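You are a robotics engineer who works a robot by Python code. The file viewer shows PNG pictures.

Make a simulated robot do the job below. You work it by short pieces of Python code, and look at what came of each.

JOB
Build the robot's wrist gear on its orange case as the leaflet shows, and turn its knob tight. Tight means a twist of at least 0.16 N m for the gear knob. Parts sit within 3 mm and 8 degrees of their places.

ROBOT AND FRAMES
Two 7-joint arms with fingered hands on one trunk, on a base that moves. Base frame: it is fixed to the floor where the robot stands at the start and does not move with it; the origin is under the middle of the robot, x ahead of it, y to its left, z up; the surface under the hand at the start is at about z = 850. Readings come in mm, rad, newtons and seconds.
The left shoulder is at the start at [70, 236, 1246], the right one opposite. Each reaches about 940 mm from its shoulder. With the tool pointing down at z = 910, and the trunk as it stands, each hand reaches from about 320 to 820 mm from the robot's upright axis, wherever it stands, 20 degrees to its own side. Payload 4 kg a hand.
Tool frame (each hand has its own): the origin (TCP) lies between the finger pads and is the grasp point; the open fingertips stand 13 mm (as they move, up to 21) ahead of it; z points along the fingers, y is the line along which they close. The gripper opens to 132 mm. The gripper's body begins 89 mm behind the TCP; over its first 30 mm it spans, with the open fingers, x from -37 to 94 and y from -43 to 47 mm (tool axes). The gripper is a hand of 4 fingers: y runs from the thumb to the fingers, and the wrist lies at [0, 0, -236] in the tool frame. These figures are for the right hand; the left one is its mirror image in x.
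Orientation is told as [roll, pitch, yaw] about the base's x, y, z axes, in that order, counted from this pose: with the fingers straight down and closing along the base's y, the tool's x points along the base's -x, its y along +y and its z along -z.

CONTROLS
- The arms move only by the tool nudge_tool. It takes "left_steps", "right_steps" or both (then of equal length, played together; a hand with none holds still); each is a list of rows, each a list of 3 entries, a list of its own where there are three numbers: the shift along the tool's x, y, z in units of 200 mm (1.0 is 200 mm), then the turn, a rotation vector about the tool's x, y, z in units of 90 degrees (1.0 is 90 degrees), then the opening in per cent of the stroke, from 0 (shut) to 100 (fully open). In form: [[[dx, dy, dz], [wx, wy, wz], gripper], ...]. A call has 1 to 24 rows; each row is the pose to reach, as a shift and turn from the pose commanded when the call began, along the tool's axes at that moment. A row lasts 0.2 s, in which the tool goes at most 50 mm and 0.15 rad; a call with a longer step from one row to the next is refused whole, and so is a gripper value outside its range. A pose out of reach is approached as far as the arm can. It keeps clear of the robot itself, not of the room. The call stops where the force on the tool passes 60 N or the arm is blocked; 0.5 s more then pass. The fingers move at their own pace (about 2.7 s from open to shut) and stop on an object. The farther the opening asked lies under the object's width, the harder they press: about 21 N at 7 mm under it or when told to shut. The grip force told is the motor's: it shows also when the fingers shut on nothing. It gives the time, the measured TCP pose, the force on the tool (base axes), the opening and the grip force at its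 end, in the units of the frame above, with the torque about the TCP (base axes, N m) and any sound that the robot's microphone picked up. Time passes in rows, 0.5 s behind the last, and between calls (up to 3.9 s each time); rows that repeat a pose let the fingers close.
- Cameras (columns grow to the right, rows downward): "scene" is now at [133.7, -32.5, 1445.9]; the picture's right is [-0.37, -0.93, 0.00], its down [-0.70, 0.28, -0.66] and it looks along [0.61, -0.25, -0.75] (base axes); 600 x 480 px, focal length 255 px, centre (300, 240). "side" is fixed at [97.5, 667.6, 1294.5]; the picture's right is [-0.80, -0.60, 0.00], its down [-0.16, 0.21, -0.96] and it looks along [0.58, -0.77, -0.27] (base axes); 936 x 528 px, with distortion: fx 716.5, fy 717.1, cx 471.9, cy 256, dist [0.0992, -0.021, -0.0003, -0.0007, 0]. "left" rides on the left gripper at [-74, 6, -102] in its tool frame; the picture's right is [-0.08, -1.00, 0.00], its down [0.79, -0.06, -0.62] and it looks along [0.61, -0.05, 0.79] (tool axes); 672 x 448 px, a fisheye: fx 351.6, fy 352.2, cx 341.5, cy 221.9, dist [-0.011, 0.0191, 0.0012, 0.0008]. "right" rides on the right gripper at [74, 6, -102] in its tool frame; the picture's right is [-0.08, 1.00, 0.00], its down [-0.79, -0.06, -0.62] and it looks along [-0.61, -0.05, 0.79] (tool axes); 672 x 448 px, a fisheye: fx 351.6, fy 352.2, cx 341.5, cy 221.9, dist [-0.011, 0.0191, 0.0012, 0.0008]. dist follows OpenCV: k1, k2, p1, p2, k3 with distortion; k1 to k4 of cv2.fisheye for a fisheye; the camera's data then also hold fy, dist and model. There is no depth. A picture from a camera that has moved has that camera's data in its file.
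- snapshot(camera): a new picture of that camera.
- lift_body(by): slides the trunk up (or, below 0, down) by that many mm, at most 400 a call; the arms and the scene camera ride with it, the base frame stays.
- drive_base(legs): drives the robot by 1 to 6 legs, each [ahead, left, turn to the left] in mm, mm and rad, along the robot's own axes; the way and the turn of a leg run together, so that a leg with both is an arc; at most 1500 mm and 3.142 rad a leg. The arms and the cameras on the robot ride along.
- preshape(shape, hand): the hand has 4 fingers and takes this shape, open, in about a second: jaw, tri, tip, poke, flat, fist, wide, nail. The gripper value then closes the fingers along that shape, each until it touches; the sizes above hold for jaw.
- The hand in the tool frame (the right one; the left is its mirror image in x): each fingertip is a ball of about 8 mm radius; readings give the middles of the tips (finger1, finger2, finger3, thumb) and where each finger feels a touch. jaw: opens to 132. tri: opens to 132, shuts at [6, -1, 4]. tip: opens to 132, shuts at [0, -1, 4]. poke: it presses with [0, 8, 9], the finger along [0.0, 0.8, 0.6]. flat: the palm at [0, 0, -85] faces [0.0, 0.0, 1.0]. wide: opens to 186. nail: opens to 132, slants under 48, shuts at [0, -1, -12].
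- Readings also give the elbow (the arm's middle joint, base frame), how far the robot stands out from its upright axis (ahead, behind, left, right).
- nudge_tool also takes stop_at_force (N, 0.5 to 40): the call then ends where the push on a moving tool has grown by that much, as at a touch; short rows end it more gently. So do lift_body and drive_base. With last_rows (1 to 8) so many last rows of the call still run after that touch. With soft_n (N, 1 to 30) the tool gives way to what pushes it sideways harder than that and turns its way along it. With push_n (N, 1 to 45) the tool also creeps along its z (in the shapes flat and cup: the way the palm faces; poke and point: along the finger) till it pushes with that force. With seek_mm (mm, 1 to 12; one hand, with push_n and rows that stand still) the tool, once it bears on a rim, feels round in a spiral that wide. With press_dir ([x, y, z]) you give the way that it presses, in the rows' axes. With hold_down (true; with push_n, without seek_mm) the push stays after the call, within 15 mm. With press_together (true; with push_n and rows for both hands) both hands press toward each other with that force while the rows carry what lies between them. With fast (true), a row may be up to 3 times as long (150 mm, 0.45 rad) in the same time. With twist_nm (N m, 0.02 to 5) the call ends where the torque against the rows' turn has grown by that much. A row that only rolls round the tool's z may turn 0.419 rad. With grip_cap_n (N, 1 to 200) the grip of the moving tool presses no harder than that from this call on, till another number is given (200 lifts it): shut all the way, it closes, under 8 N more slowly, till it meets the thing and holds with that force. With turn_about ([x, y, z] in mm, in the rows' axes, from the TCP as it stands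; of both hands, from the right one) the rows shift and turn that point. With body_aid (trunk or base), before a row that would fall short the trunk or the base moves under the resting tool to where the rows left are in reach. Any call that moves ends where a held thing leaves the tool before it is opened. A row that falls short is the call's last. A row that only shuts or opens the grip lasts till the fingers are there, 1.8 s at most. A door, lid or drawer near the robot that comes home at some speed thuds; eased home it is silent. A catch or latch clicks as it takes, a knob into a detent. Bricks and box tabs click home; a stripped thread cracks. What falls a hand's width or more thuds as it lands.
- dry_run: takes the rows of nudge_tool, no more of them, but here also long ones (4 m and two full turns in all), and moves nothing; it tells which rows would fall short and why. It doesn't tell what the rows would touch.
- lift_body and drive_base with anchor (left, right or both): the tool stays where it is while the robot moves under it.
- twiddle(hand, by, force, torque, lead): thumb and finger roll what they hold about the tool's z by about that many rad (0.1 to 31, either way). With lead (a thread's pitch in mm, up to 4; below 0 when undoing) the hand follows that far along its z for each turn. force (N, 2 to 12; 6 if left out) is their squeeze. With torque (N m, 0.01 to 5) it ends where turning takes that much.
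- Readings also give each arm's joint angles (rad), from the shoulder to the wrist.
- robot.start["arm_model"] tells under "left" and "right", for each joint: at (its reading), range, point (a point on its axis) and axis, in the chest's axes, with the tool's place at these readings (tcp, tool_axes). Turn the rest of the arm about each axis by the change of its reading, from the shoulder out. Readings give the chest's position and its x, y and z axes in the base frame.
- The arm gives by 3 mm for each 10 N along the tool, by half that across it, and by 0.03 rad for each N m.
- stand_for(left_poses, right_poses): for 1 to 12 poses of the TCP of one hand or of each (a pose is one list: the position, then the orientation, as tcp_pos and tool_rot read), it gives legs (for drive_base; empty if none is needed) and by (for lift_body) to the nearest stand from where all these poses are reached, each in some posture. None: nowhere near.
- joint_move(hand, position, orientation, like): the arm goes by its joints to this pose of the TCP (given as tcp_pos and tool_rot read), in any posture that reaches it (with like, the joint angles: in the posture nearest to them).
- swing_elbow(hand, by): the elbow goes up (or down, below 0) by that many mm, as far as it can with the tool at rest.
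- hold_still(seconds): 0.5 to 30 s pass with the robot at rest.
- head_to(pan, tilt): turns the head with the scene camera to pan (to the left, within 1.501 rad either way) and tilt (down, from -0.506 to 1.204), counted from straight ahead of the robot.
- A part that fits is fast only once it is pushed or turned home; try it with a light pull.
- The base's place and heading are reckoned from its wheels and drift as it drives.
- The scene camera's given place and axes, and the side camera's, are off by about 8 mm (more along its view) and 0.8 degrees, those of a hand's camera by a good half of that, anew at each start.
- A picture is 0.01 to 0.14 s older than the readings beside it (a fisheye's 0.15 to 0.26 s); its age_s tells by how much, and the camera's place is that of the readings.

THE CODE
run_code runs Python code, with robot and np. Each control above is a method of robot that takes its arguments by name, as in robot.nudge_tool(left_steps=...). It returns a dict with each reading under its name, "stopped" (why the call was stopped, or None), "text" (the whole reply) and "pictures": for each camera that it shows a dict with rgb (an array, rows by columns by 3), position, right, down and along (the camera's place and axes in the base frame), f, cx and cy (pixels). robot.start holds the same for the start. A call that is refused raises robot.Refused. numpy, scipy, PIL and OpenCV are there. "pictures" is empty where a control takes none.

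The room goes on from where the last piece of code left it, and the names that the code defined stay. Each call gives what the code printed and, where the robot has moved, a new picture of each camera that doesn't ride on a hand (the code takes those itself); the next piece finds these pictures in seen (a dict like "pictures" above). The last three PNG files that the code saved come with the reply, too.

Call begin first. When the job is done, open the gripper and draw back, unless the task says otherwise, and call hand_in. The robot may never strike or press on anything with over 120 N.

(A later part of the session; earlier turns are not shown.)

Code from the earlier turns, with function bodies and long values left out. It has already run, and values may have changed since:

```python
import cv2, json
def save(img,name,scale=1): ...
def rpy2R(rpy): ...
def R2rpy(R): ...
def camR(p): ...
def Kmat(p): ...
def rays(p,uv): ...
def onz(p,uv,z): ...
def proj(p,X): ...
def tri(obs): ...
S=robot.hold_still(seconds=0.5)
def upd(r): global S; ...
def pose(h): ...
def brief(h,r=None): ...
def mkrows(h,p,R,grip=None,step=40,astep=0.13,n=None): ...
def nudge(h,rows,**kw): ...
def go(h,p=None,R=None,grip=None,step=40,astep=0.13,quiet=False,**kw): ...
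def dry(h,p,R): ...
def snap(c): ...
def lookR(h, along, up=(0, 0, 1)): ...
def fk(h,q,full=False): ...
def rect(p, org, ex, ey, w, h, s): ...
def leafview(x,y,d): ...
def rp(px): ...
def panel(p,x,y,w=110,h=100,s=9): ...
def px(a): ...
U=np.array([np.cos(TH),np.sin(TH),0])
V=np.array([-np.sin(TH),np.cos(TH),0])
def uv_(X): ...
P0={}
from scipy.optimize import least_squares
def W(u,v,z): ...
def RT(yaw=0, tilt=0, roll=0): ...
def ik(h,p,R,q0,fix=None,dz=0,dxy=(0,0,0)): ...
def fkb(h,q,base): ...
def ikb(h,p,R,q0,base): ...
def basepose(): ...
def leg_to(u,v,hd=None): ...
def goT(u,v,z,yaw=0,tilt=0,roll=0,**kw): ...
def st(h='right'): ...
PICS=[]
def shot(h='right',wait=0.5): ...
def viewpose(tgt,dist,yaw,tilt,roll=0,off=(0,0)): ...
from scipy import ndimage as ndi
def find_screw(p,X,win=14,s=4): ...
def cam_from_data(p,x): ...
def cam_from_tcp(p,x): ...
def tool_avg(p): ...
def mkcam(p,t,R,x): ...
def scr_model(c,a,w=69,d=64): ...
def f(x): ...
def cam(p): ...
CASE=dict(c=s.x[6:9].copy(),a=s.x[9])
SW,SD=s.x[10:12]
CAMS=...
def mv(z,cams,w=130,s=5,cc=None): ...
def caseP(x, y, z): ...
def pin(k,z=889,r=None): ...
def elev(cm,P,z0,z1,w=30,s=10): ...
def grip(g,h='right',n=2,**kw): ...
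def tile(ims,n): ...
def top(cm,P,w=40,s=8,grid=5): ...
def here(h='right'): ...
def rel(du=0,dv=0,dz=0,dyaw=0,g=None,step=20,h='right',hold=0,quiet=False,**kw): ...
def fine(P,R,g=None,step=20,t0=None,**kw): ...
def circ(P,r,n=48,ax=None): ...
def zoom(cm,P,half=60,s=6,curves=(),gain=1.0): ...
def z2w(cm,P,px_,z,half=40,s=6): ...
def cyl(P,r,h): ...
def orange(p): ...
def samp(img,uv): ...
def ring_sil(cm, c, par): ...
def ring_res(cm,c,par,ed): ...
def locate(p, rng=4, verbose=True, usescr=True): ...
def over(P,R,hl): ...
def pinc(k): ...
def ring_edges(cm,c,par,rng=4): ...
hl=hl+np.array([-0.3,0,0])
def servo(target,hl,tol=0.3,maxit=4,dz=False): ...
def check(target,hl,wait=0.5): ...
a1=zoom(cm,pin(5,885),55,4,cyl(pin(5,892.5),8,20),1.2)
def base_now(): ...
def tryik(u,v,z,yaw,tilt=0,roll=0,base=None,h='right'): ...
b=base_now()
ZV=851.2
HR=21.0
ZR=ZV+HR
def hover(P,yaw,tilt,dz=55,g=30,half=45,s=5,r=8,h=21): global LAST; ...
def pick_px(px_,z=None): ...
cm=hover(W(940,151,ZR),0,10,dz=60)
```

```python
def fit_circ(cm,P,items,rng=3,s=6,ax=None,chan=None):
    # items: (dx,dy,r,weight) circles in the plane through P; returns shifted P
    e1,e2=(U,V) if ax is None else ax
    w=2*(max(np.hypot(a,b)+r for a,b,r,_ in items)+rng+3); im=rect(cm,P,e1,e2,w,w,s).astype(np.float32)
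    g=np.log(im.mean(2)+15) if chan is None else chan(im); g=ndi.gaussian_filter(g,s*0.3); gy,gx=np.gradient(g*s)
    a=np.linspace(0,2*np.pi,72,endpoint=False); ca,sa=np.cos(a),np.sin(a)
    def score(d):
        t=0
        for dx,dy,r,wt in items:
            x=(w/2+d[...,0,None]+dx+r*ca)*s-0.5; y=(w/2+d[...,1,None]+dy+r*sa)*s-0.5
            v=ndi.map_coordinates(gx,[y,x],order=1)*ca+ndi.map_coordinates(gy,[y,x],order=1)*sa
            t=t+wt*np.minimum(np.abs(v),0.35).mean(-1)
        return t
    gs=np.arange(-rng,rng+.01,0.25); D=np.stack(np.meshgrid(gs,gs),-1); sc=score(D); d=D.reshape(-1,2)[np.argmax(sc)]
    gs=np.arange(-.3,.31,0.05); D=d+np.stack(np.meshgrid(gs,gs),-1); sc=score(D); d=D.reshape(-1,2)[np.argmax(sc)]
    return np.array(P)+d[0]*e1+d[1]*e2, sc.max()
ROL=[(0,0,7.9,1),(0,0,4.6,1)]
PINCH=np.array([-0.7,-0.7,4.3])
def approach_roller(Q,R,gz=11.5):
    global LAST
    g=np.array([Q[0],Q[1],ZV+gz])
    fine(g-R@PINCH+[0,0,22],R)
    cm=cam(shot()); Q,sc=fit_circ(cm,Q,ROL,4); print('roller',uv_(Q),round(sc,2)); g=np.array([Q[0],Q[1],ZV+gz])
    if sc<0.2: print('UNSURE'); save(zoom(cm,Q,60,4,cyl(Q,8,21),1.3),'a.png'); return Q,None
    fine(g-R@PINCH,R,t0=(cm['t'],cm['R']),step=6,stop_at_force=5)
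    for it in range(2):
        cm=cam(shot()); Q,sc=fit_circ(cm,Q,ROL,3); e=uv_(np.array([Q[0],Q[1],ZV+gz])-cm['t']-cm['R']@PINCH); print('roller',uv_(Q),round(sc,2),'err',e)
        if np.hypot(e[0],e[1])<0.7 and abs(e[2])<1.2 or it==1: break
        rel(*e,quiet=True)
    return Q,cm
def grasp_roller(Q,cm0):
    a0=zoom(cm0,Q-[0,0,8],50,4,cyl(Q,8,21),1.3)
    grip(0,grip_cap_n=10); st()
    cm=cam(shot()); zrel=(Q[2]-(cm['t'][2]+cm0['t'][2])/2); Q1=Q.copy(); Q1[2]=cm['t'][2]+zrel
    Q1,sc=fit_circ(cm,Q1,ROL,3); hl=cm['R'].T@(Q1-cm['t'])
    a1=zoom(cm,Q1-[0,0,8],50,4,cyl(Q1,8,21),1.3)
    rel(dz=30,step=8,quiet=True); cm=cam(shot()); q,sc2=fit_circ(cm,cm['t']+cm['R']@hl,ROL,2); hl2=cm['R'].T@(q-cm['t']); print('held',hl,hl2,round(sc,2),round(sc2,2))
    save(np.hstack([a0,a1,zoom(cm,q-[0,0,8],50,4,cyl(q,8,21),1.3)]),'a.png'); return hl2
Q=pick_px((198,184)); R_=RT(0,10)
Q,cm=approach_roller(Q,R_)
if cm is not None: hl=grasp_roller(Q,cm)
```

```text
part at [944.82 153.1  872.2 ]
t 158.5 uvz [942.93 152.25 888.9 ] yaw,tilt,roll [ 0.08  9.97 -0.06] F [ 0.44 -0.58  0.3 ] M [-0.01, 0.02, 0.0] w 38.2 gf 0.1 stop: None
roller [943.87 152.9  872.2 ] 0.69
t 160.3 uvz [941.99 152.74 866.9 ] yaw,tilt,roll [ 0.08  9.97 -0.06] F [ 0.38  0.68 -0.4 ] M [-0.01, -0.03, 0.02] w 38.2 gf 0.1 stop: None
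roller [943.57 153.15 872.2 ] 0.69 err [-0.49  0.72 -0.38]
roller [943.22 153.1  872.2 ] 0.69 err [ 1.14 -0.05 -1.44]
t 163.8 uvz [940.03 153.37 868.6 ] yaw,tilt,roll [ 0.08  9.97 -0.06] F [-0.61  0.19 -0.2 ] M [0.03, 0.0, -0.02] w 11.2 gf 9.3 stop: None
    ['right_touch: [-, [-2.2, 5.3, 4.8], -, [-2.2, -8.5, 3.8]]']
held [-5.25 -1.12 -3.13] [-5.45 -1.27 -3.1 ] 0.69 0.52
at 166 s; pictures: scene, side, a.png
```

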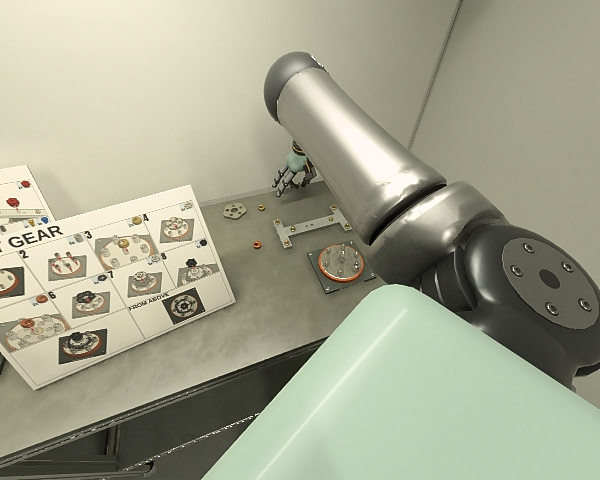

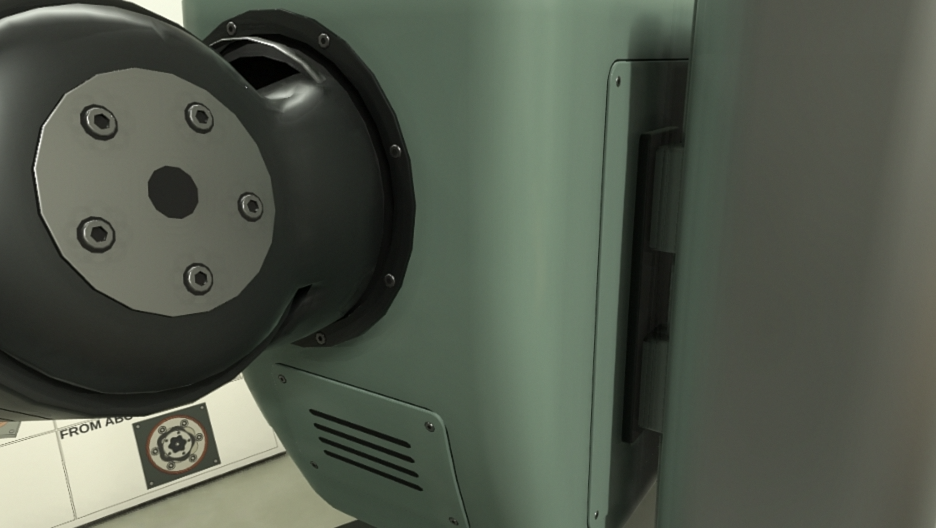

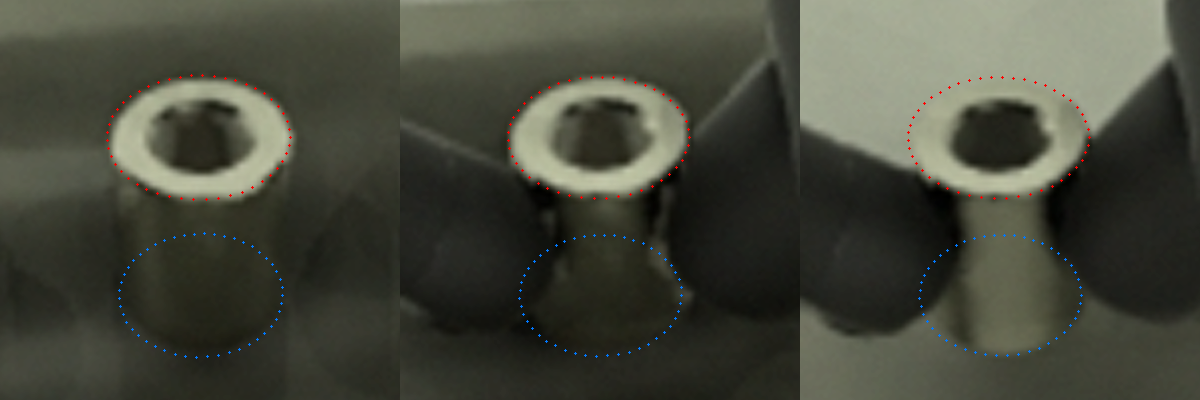

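```python
ZP=892.5; ZC=872.5
def roller_over(k,yaw,tilt):
    global hl
    R=RT(yaw,tilt)
    go('right',over(pin(k,975),R,hl),R,quiet=True); st()
    fine(over(pin(k,ZP+HR+6),R,hl),R)
    p=shot(); cm=locate(p); q,sc=fit_circ(cm,cm['t']+cm['R']@hl,ROL,2); h2=cm['R'].T@(q-cm['t']); print('held',hl,h2,round(sc,2))
    if sc>0.35 and np.linalg.norm(h2-hl)<1.5: hl=(hl+h2)/2
    cm,q=servo(pin(k,ZP+HR+2),hl,tol=0.4,maxit=3,dz=True)
    return zoom(cm,q-[0,0,18],62,3.5,cyl(q,8,21)+pinc(k),1.2)
def roller_down(k):
    rel(dz=-8,step=1.5,stop_at_force=4,quiet=True); s1=S['stopped']
    cm,q=check(pin(k,ZC+HR),hl); a=zoom(cm,q-[0,0,18],62,3.5,cyl(q,8,21)+pinc(k),1.2); e=uv_(pin(k,ZC+HR)-q); F=uv_(np.array(S['right_mean force']))
    if s1: print('stopped early'); return [a],False
    d=np.clip(F[:2]*0.3,-0.7,0.7)
    rel(d[0],d[1],e[2]-1.5,step=1.5,stop_at_force=4)
    cm,q=check(pin(k,ZC+HR),hl); b=zoom(cm,q-[0,0,18],62,3.5,cyl(q,8,21)+pinc(k),1.2)
    return [a,b],abs(q[2]-ZC-HR)<3
rel(du=-60,dz=75,quiet=True)
a0=roller_over(2,30,10); ims,ok=roller_down(2); print(ok); save(np.hstack([a0]+ims),'a.png')
```

```text
t 170.0 uvz [642.9  172.72 970.9 ] yaw,tilt,roll [29.82 10.14  0.11] F [-0.23 -0.52  1.  ] M [0.02, -0.01, 0.01] w 11.3 gf 10.2 stop: None
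    ['right_touch: [-, [-1.8, 5.6, 4.6], -, [-1.7, -8.2, 4.2]]']
t 170.9 uvz [641.75 170.98 914.7 ] yaw,tilt,roll [29.82 10.03  0.11] F [ 0.07 -0.19 -0.3 ] M [-0.04, 0.0, 0.02] w 11.3 gf 10.4 stop: None
    ['right_touch: [-, [-1.8, 4.7, 5.9], -, [-2.2, -9.5, 2.9]]']
locate: ring pts 68 screws [3] shift [-0.5  -0.01  0.8 ] rot [ 0.03  0.02 -0.02] rms 0.42
held [-5.45 -1.27 -3.1 ] [-5.45 -1.27 -3.1 ] 0.6
locate: ring pts 68 screws [3] shift [-0.21  0.41  0.54] rot [ 0.04  0.01 -0.02] rms 0.37
  err [ 0.91  1.   -4.83]
  err [-0.56  0.48 -0.28]
  err [-0.17  0.2   0.31]
  err [ -0.02   0.08 -14.05] meanF [-2.37  1.03  0.84]
t 178.8 uvz [641.33 171.78 890.  ] yaw,tilt,roll [29.82 10.14  0.11] F [-1.17 -0.03  2.9 ] M [0.05, -0.02, -0.03] w 11.3 gf 10.2 stop: stopped in row 11 (right hand): the force on the tool changed by as much as was asked; the commanded pose now lies on the row's line, as far along as the tool got
    ['right_touch: [-, [-2.0, 6.6, 4.8], -, [-2.2, -9.3, 2.7]]', "stopped in row 11 (right hand): the force on the tool changed by as much as was asked; the commanded pose now lies on the row's line, as far along as the tool got"]
  err [ 0.8   0.79 -1.53] meanF [-1.57  0.26  1.28]
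True
at 179 s; pictures: scene, side, a.png
```

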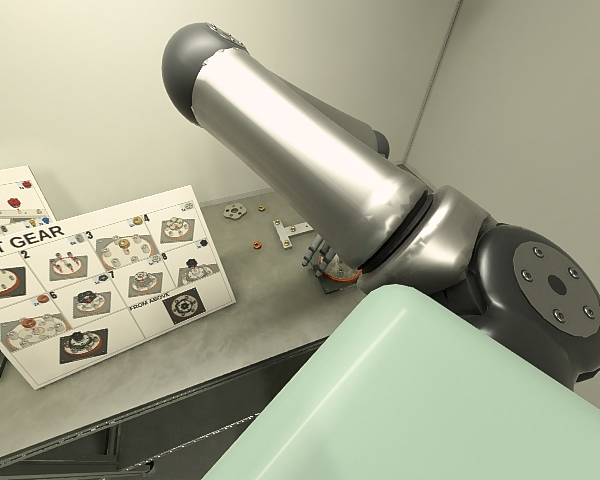

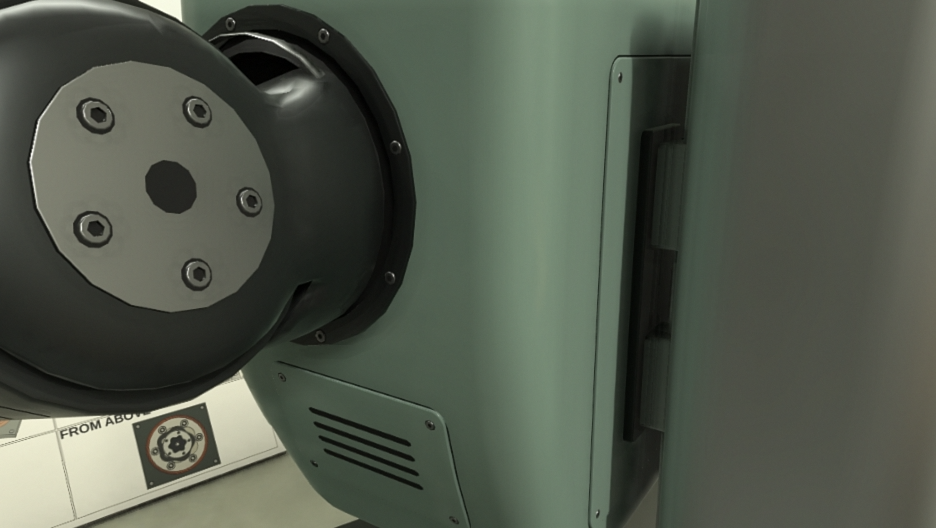

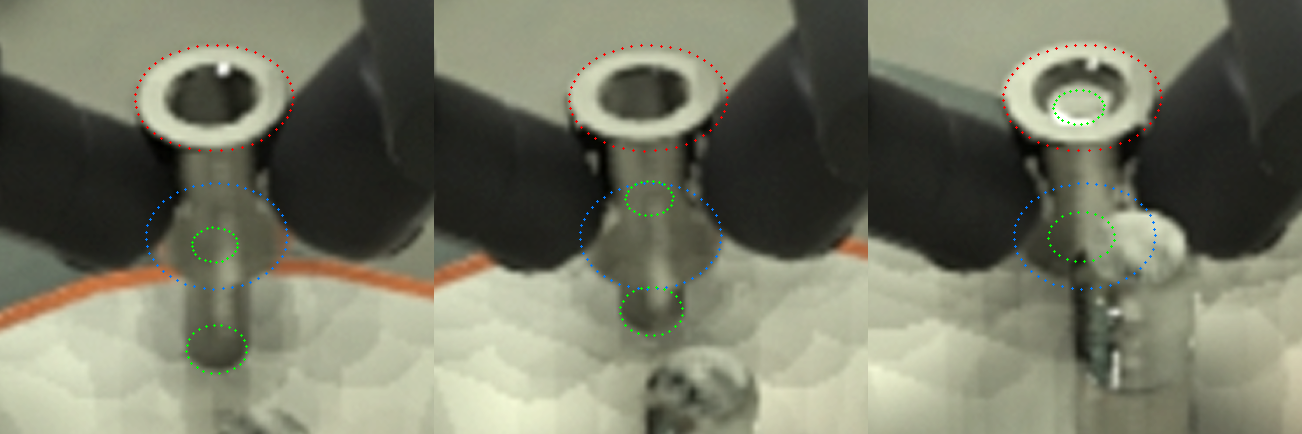

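```python
def roller_release(k):
    grip(24); rel(dz=25,step=8,quiet=True)
    p=shot(); cm=locate(p,verbose=False); q,sc=fit_circ(cm,pin(k,ZC+HR),ROL,2); print('seated top offset',uv_(q-pin(k,ZC+HR)),round(sc,2))
    a=zoom(cm,pin(k,885),50,3.5,cyl(pin(k,ZC+HR),8,HR),1.2); rel(dz=50,quiet=True); return a
ZV=850.3; HR=20.5; ZR=ZV+HR; ZC=873.0; ZP=893.0
save(roller_release(2),'b.png')
upd(robot.lift_body(by=130)); st(); print(S['chest position'])
dry('right',W(472,79,930),RT(-30)); 
```

```text
seated top offset [0.85 0.2  0.  ] 0.6
t 186.1 uvz [ 642.53  171.18 1093.4 ] yaw,tilt,roll [29.82 10.03  0.11] F [-0.17  0.15  0.3 ] M [0.03, 0.0, 0.0] w 33.6 gf 0.1 stop: None
[266.3, 329.1, 1376.4]
every row is in reach
right fingertips at the last pose, as now bent (base frame): [[534.0, -17.0, 942.0], [488.0, -84.0, 925.0], [563.0, -53.0, 942.0], [449.0, -116.0, 927.0]]
at 186 s; pictures: scene, side, b.png
```

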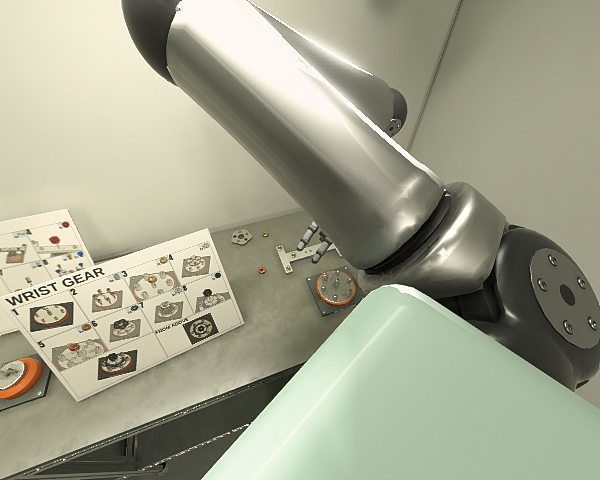

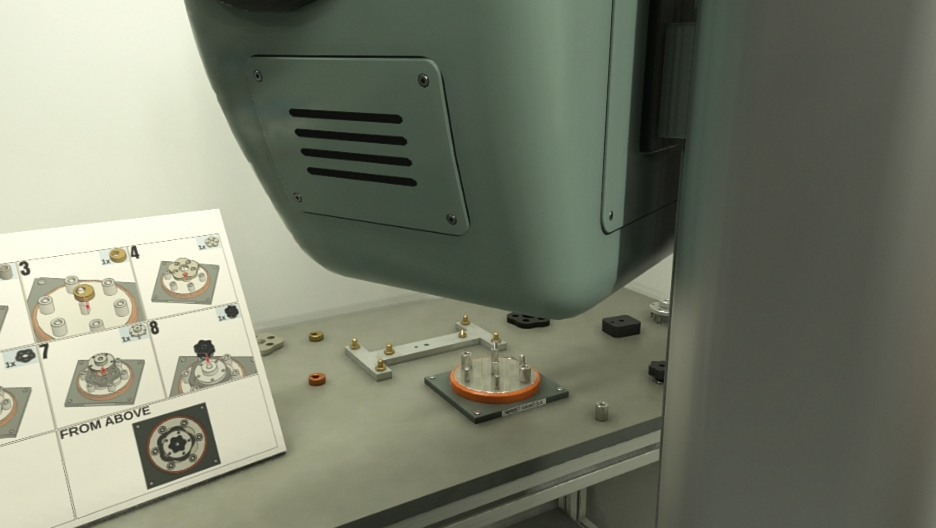

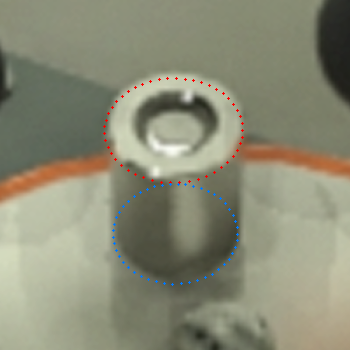

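```python
goT(500,90,985,0,0)
cm=hover(W(472,79,ZR),0,0,dz=60)
Q,sc=fit_circ(cm,LAST[1],ROL,6); print(uv_(Q),sc, S['right_joint angles'])
```

```text
t 187.7 uvz [502.38  89.74 986.4 ] yaw,tilt,roll [0.19 0.4  0.11] F [ 0.76 -0.02  0.  ] M [-0.06, -0.01, -0.04] w 33.6 gf 0.1 stop: None
t 189.2 uvz [471.92  78.67 930.9 ] yaw,tilt,roll [ 0.19 -0.23 -0.29] F [-0.2   0.24  0.  ] M [0.0, 0.01, 0.01] w 40.9 gf 0.1 stop: None
[470.95  78.6  870.8 ] 0.42311745255721445 [1.614, 0.227, 2.189, 2.398, 1.079, -0.415, 1.087]
at 190 s; pictures: scene, side, a.png
```

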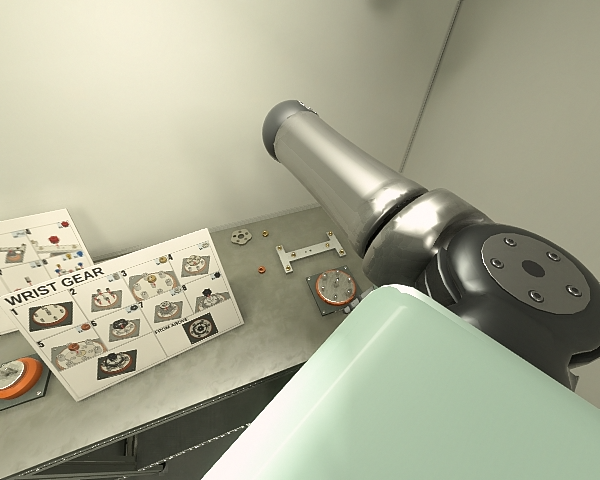

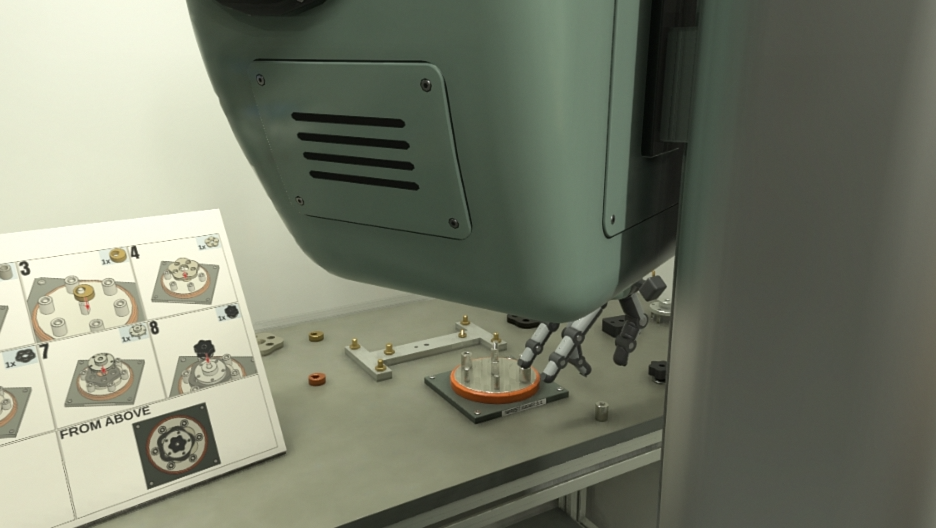

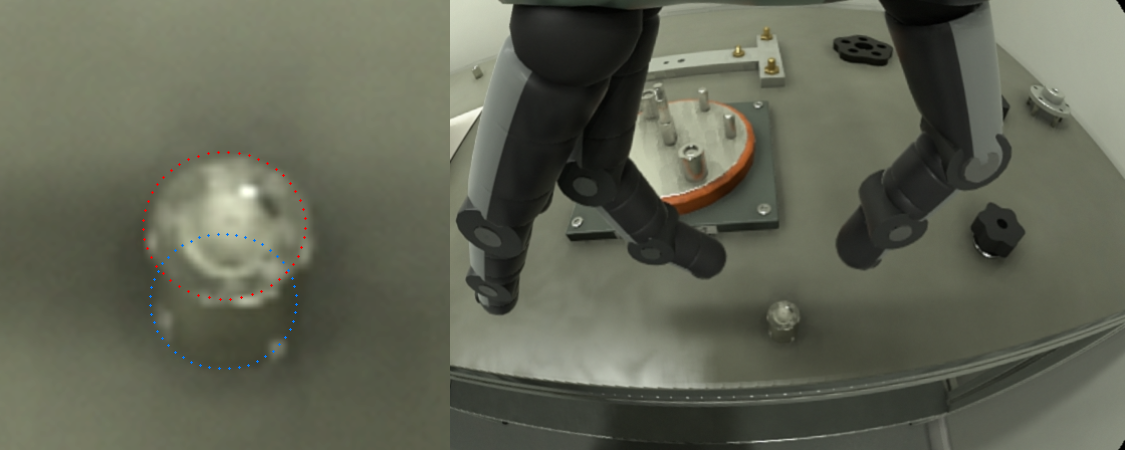

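```python
PINCH=np.array([0.0,-0.9,4.3])
Q,cm=approach_roller(Q,RT(0),gz=12)
if cm is not None: hl=grasp_roller(Q,cm)
```

```text
t 190.7 uvz [469.75  78.46 890.2 ] yaw,tilt,roll [-0.32 -0.23 -0.  ] F [ 1.21 -0.06 -0.5 ] M [0.0, -0.01, 0.0] w 40.9 gf 0.0 stop: None
roller [470.65  78.6  870.8 ] 0.53
t 192.5 uvz [469.81  79.13 866.2 ] yaw,tilt,roll [0.19 0.29 0.11] F [-0.39  0.17 -0.1 ] M [-0.01, -0.01, 0.01] w 40.9 gf 0.0 stop: None
roller [470.4  77.9 870.8] 0.57 err [ 0.18 -0.32  0.75]
t 195.5 uvz [469.84  79.04 866.4 ] yaw,tilt,roll [0.19 0.29 0.11] F [-0.33  0.3   0.3 ] M [-0.02, 0.0, 0.04] w 13.5 gf 9.9 stop: None
    ['right_touch: [-, [0.5, 6.6, 4.1], -, [0.4, -7.8, 3.8]]']
held [-0.28  0.3  -4.97] [-0.13  0.15 -4.97] 0.61 0.63
at 198 s; pictures: scene, side, a.png
```

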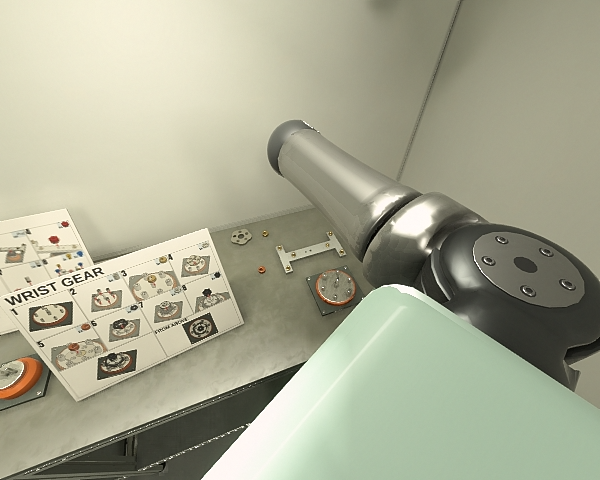

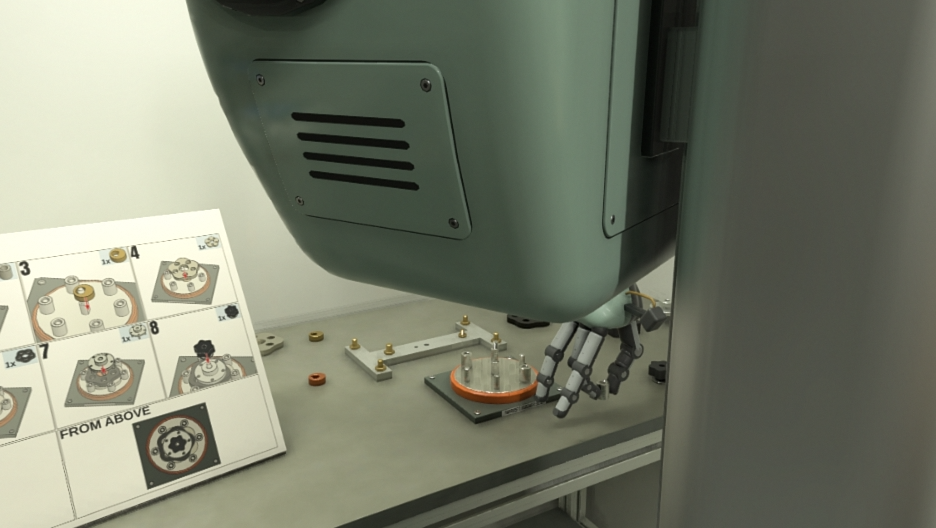

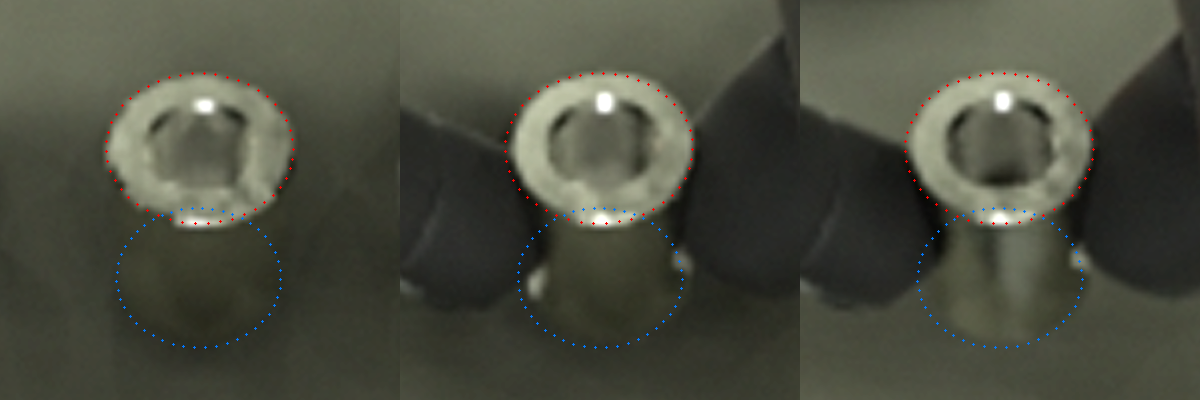

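```python
rel(du=20,dz=65,quiet=True)
a0=roller_over(4,-30,0); ims,ok=roller_down(4); print(ok)
if ok: ims.append(cv2.resize(roller_release(4),a0.shape[:2]))
save(np.hstack([a0]+ims),'a.png',0.8)
```

```text
t 201.2 uvz [569.17 172.29 971.  ] yaw,tilt,roll [-30.06   0.11  -0.11] F [ 0.8   0.42 -0.7 ] M [0.0, -0.02, -0.03] w 13.5 gf 9.2 stop: None
    ['right_touch: [-, [-0.2, 7.6, 4.4], -, [0.2, -8.4, 2.8]]']
t 202.5 uvz [567.6  173.29 915.5 ] yaw,tilt,roll [-30.06  -0.06   0.34] F [-0.07  0.19  0.2 ] M [-0.03, -0.01, 0.0] w 13.5 gf 9.7 stop: None
    ['right_touch: [-, [-0.5, 7.4, 3.5], -, [0.7, -8.2, 3.1]]']
locate: ring pts 36 screws [0, 1, 3] shift [ 0.48 -0.14 -0.62] rot [0.01 0.04 0.04] rms 0.52
held [-0.13  0.15 -4.97] [-0.76  0.06 -4.97] 0.46
locate: ring pts 37 screws [0, 1, 3] shift [ 0.43 -0.05 -0.61] rot [0.01 0.04 0.04] rms 0.5
  err [ 0.65 -0.33 -4.06]
  err [-0.66  0.04  0.25]
  err [-0.76  0.03  0.21]
  err [ 0.15  0.53 -0.44]
  err [  0.69  -0.21 -14.54] meanF [2.4  0.92 0.87]
t 211.3 uvz [567.83 172.41 888.3 ] yaw,tilt,roll [-30.06  -0.06   0.34] F [ 1.16 -1.05  1.3 ] M [0.04, -0.01, 0.01] w 13.0 gf 10.0 stop: stopped in row 11 (right hand): the force on the tool changed by as much as was asked; the commanded pose now lies on the row's line, as far along as the tool got
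    ['right_touch: [-, [0.4, 7.5, 5.7], -, [-0.6, -8.0, 3.8]]', "stopped in row 11 (right hand): the force on the tool changed by as much as was asked; the commanded pose now lies on the row's line, as far along as the tool got"]
  err [-0.13 -0.11  0.65] meanF [ 0.64 -1.34  1.69]
True
seated top offset [0.25 0.05 0.  ] 0.45
at 217 s; pictures: scene, side, a.png
```

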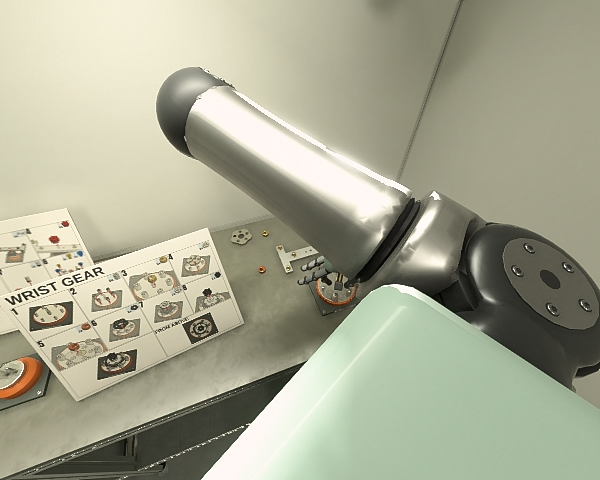

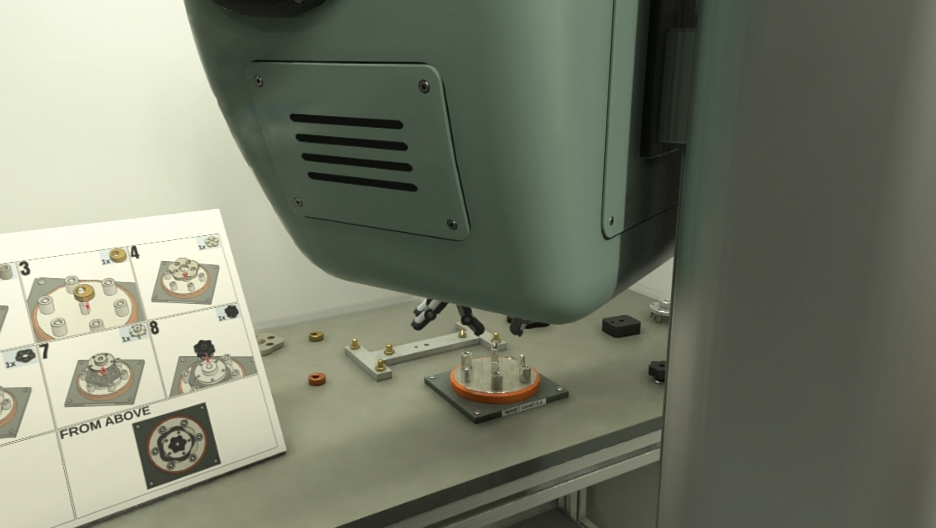

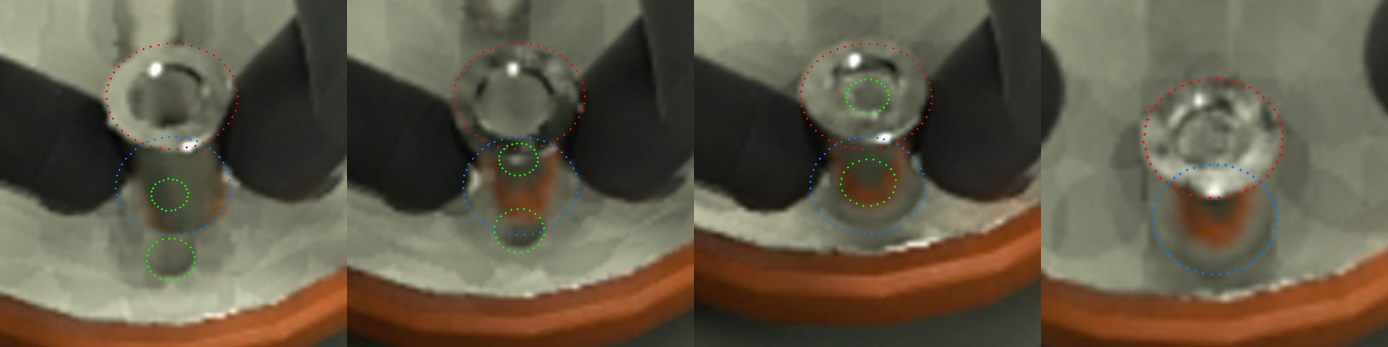

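```python
def relocate(views=((585,153,985,0,-10),(608,125,985,90,-10))):
    obs=[]
    for v in views:
        goT(*v); cm=cam(shot()); 
        # coarse: centre of the orange ring
        im=rect(cm,caseP(0,0,871.3),U,V,200,200,2).astype(float); mk=((im[...,0]-im[...,1])/(im[...,0]+im[...,1]+30)>0.17).astype(np.float32)
        yy,xx=np.mgrid[-130:131,-130:131]/2; ker=((np.hypot(xx,yy)>57)&(np.hypot(xx,yy)<62)).astype(np.float32)
        cc=cv2.filter2D(mk,-1,ker); i,j=np.unravel_index(np.argmax(cc),cc.shape); d=U*((j+.5)/2-100)+V*((i+.5)/2-100)
        for k,X in enumerate(scr_model(CASE['c']+d,CASE['a'],SW,SD)):
            uv,val,Q=find_screw(cm,X,win=11)
            if val>15: obs.append((k,Q))
    s=least_squares(lambda x:np.concatenate([(scr_model(np.r_[x[:2],CASE['c'][2]],x[2],SW,SD)[k]-Q)[:2] for k,Q in obs]),np.r_[CASE['c'][:2],CASE['a']],loss='soft_l1',f_scale=0.5,x_scale=[1,1,.01])
    CASE['c']=np.r_[s.x[:2],CASE['c'][2]]; CASE['a']=s.x[2]; print('case',uv_(CASE['c']),np.degrees(CASE['a']),len(obs),np.abs(s.fun).max())
rel(dz=40,quiet=True)
r=upd(robot.drive_base(legs=leg_to(140,300))); print(r['stopped'],basepose())
relocate()
goT(740,-40,1040,-10,0)
upd(robot.lift_body(by=-110)); st()
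dry('right',W(905,-147,935),RT(-20,8))
```

```text
None (array([142.43, 302.07]), np.float64(25.80581133831803))
t 220.8 uvz [583.57 154.74 984.1 ] yaw,tilt,roll [ 0.08 -9.97  0.  ] F [ 0.15  0.17 -0.7 ] M [0.0, 0.0, 0.02] w 32.7 gf 0.2 stop: None
t 224.4 uvz [608.19 125.61 986.9 ] yaw,tilt,roll [90.26 -9.8   0.23] F [-0.06 -0.13  0.2 ] M [0.05, 0.0, -0.01] w 32.7 gf 0.1 stop: None
case [608.24 150.65 861.15] 0.06729679492250082 8 7.757896540890641
t 228.6 uvz [ 738.82  -40.59 1039.5 ] yaw,tilt,roll [-9.83  0.29 -0.4 ] F [ 1.13 -0.42 -0.1 ] M [0.0, -0.01, 0.03] w 32.7 gf 0.0 stop: None
t 230.5 uvz [739.85 -39.11 930.7 ] yaw,tilt,roll [-9.83  0.29 -0.4 ] F [-0.74 -0.29  0.6 ] M [0.01, -0.01, -0.01] w 32.7 gf 0.0 stop: None
every row is in reach
right fingertips at the last pose, as now bent (base frame): [[837.0, -377.0, 941.0], [805.0, -451.0, 929.0], [871.0, -407.0, 947.0], [773.0, -487.0, 931.0]]
at 230 s; pictures: scene, side
```

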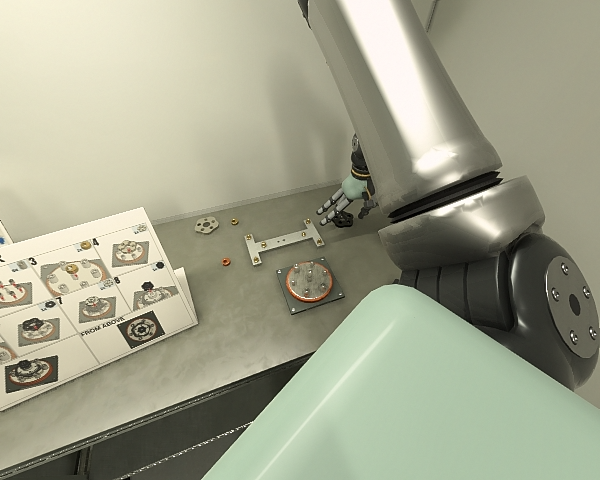

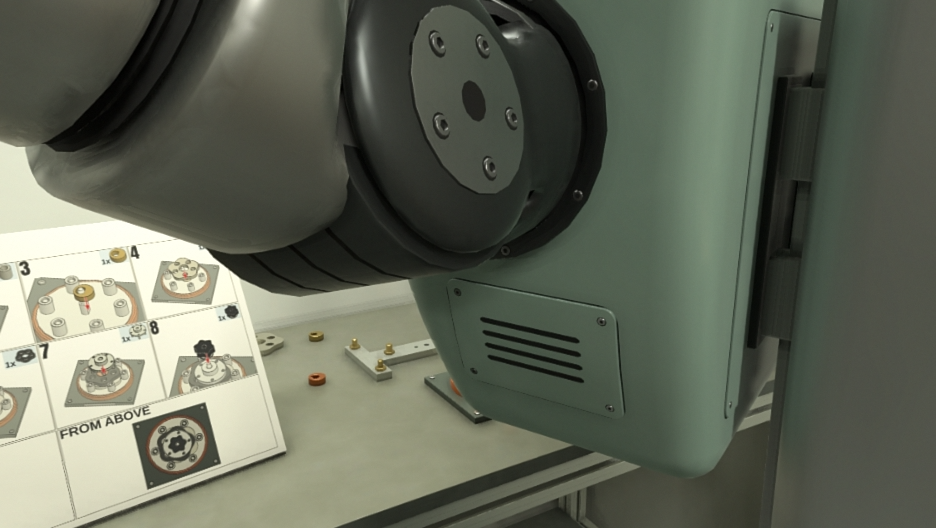

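```python
cm=hover(W(905,-147,ZR),-20,8,dz=62)
Q,sc=fit_circ(cm,LAST[1],ROL,8); print(uv_(Q),sc, S['right_joint angles'])
```

```text
t 232.2 uvz [ 902.66 -147.92  929.5 ] yaw,tilt,roll [-19.92   7.85   0.4 ] F [-0.51 -0.63  0.  ] M [0.03, -0.01, 0.04] w 39.8 gf 0.1 stop: None
[ 906.   -149.15  870.8 ] 0.6552714312849272 [2.012, 0.653, 2.354, 1.065, 0.627, 0.639, 1.963]
at 233 s; pictures: scene, side, a.png
```

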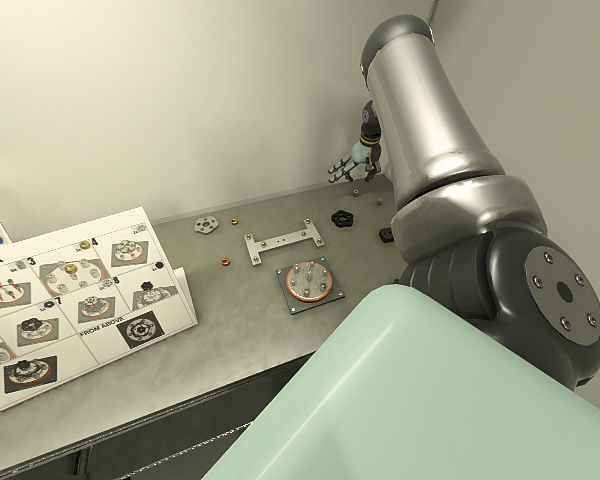

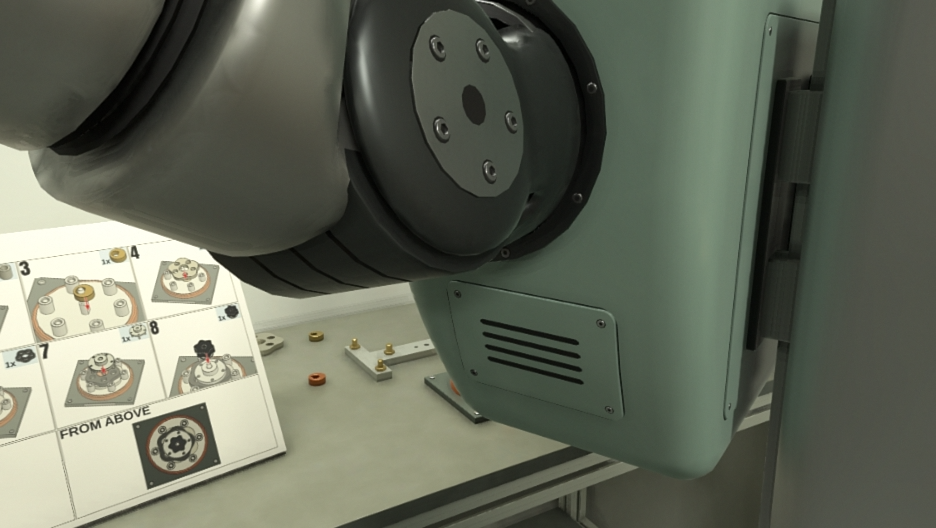

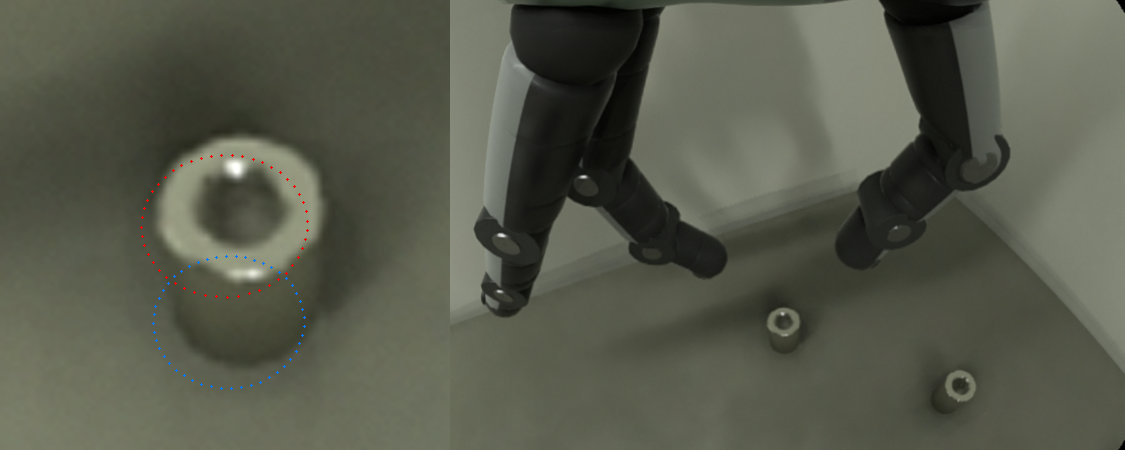

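```python
Q3=onz(cm,(672-(959-450),448-386),ZR); Q3,sc=fit_circ(cm,Q3,ROL,3); print('r3',uv_(Q3),sc)
Q,cm=approach_roller(Q,RT(-20,8),gz=12)
if cm is not None: hl=grasp_roller(Q,cm)
```

```text
r3 [ 835.84 -206.33  870.8 ] 0.6758589029889426
t 233.9 uvz [ 906.01 -148.54  889.7 ] yaw,tilt,roll [-20.26   7.73  -0.23] F [ 0.2  -0.24 -0.4 ] M [-0.01, 0.0, 0.06] w 39.8 gf 0.0 stop: None
roller [ 905.65 -149.3   870.8 ] 0.67
t 236.2 uvz [ 905.22 -147.88  868.1 ] yaw,tilt,roll [-19.86   7.91  -0.17] F [-0.13  0.06  0.2 ] M [-0.02, -0.04, 0.02] w 39.8 gf 0.0 stop: None
roller [ 905.4 -149.1  870.8] 0.65 err [-0.99 -0.31 -1.74]
roller [ 905.2 -149.3  870.8] 0.65 err [-0.75 -0.49  0.21]
t 239.8 uvz [ 905.3  -147.53  867.3 ] yaw,tilt,roll [-19.86   7.91  -0.17] F [-0.76  0.02  0.3 ] M [0.0, -0.01, 0.04] w 11.9 gf 10.2 stop: None
    ['right_touch: [-, [-0.1, 9.2, 4.6], -, [0.8, -6.7, 3.6]]']
held [-0.73  1.72 -4.46] [-0.79  1.69 -4.45] 0.67 0.68
at 242 s; pictures: scene, side, a.png
```

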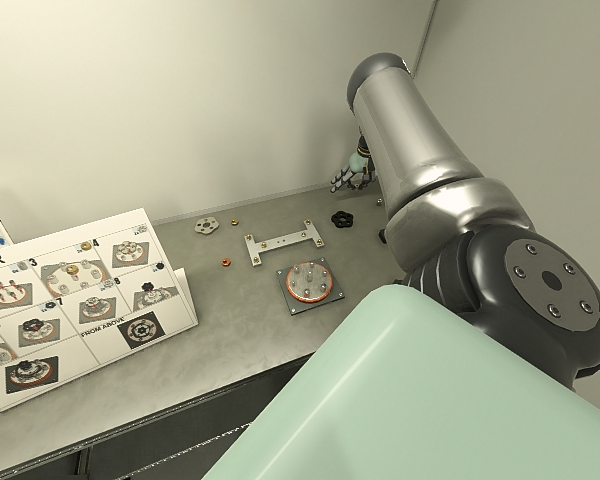

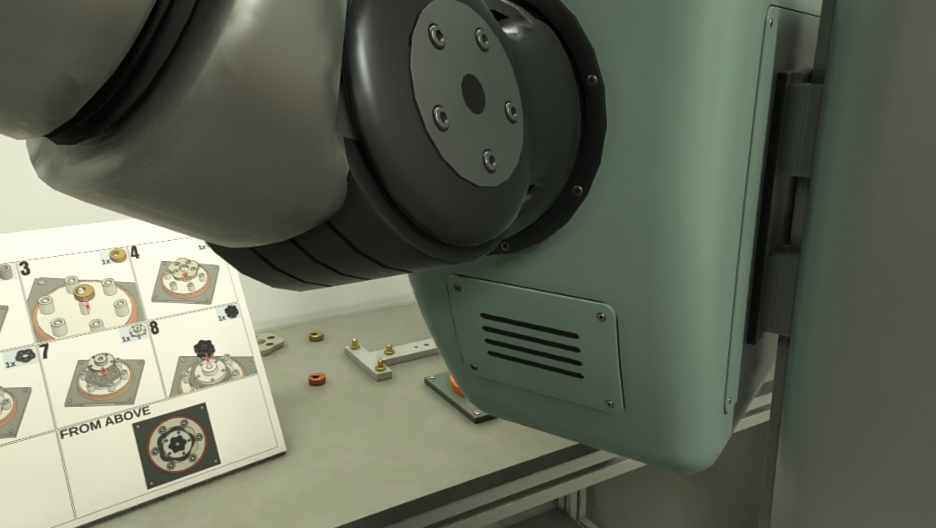

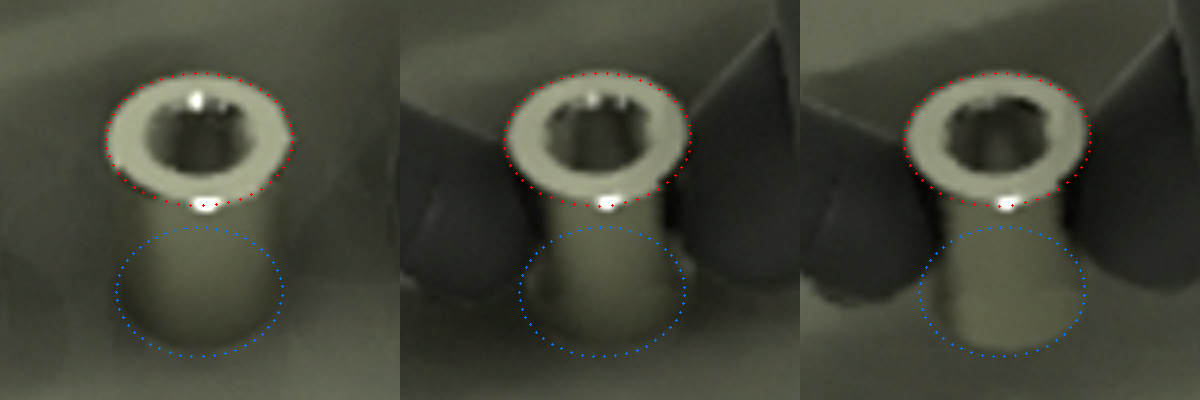

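```python
goT(760,-40,940,20,8)
upd(robot.lift_body(by=90))
a0=roller_over(0,90,8); ims,ok=roller_down(0); print(ok)
if ok: ims.append(cv2.resize(roller_release(0),a0.shape[:2]))
save(np.hstack([a0]+ims),'a.png',0.8)
```

```text
t 244.4 uvz [758.56 -37.26 940.3 ] yaw,tilt,roll [20.08  8.25  0.  ] F [0.93 0.9  0.2 ] M [0.01, 0.0, 0.03] w 11.5 gf 10.1 stop: None
    ['right_touch: [-, [0.7, 9.2, 4.7], -, [0.5, -7.4, 3.7]]']
t 249.2 uvz [610.2  105.13 972.7 ] yaw,tilt,roll [89.86  8.02 -0.29] F [ 1.13  0.12 -0.1 ] M [0.0, 0.03, 0.03] w 11.5 gf 9.6 stop: None
    ['right_touch: [-, [0.3, 9.0, 6.0], -, [0.0, -6.6, 3.7]]']
t 250.2 uvz [610.14 105.54 914.8 ] yaw,tilt,roll [90.26  8.02 -0.06] F [ 0.5   0.09 -0.9 ] M [0.02, 0.02, 0.01] w 11.5 gf 9.8 stop: None
    ['right_touch: [-, [0.3, 8.7, 5.5], -, [0.1, -7.4, 4.3]]']
locate: ring pts 24 screws [0, 3] shift [ 0.77 -1.01 -0.33] rot [-0.12  0.02 -0.  ] rms 0.5
held [-0.79  1.69 -4.45] [-0.89  1.49 -4.43] 0.63
locate: ring pts 23 screws [0, 3] shift [ 0.96 -1.52 -0.52] rot [-0.14  0.01  0.  ] rms 0.51
  err [-1.38 -0.16 -3.74]
  err [ 0.33 -0.08  0.02]
  err [  0.52   0.1  -13.76] meanF [-0.74  0.26 -0.58]
t 257.2 uvz [608.99 105.2  890.4 ] yaw,tilt,roll [90.26  7.96 -0.06] F [-0.43  0.26  0.8 ] M [0.03, 0.02, -0.01] w 11.4 gf 10.1 stop: stopped in row 11 (right hand): the force on the tool changed by as much as was asked; the commanded pose now lies on the row's line, as far along as the tool got
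    ['right_touch: [-, [0.1, 9.1, 4.0], -, [0.3, -5.9, 3.5]]', "stopped in row 11 (right hand): the force on the tool changed by as much as was asked; the commanded pose now lies on the row's line, as far along as the tool got"]
  err [ 0.1   0.66 -1.51] meanF [-0.61  0.01  1.2 ]
True
seated top offset [0.05 0.6  0.  ] 0.47
at 263 s; pictures: scene, side, a.png
```

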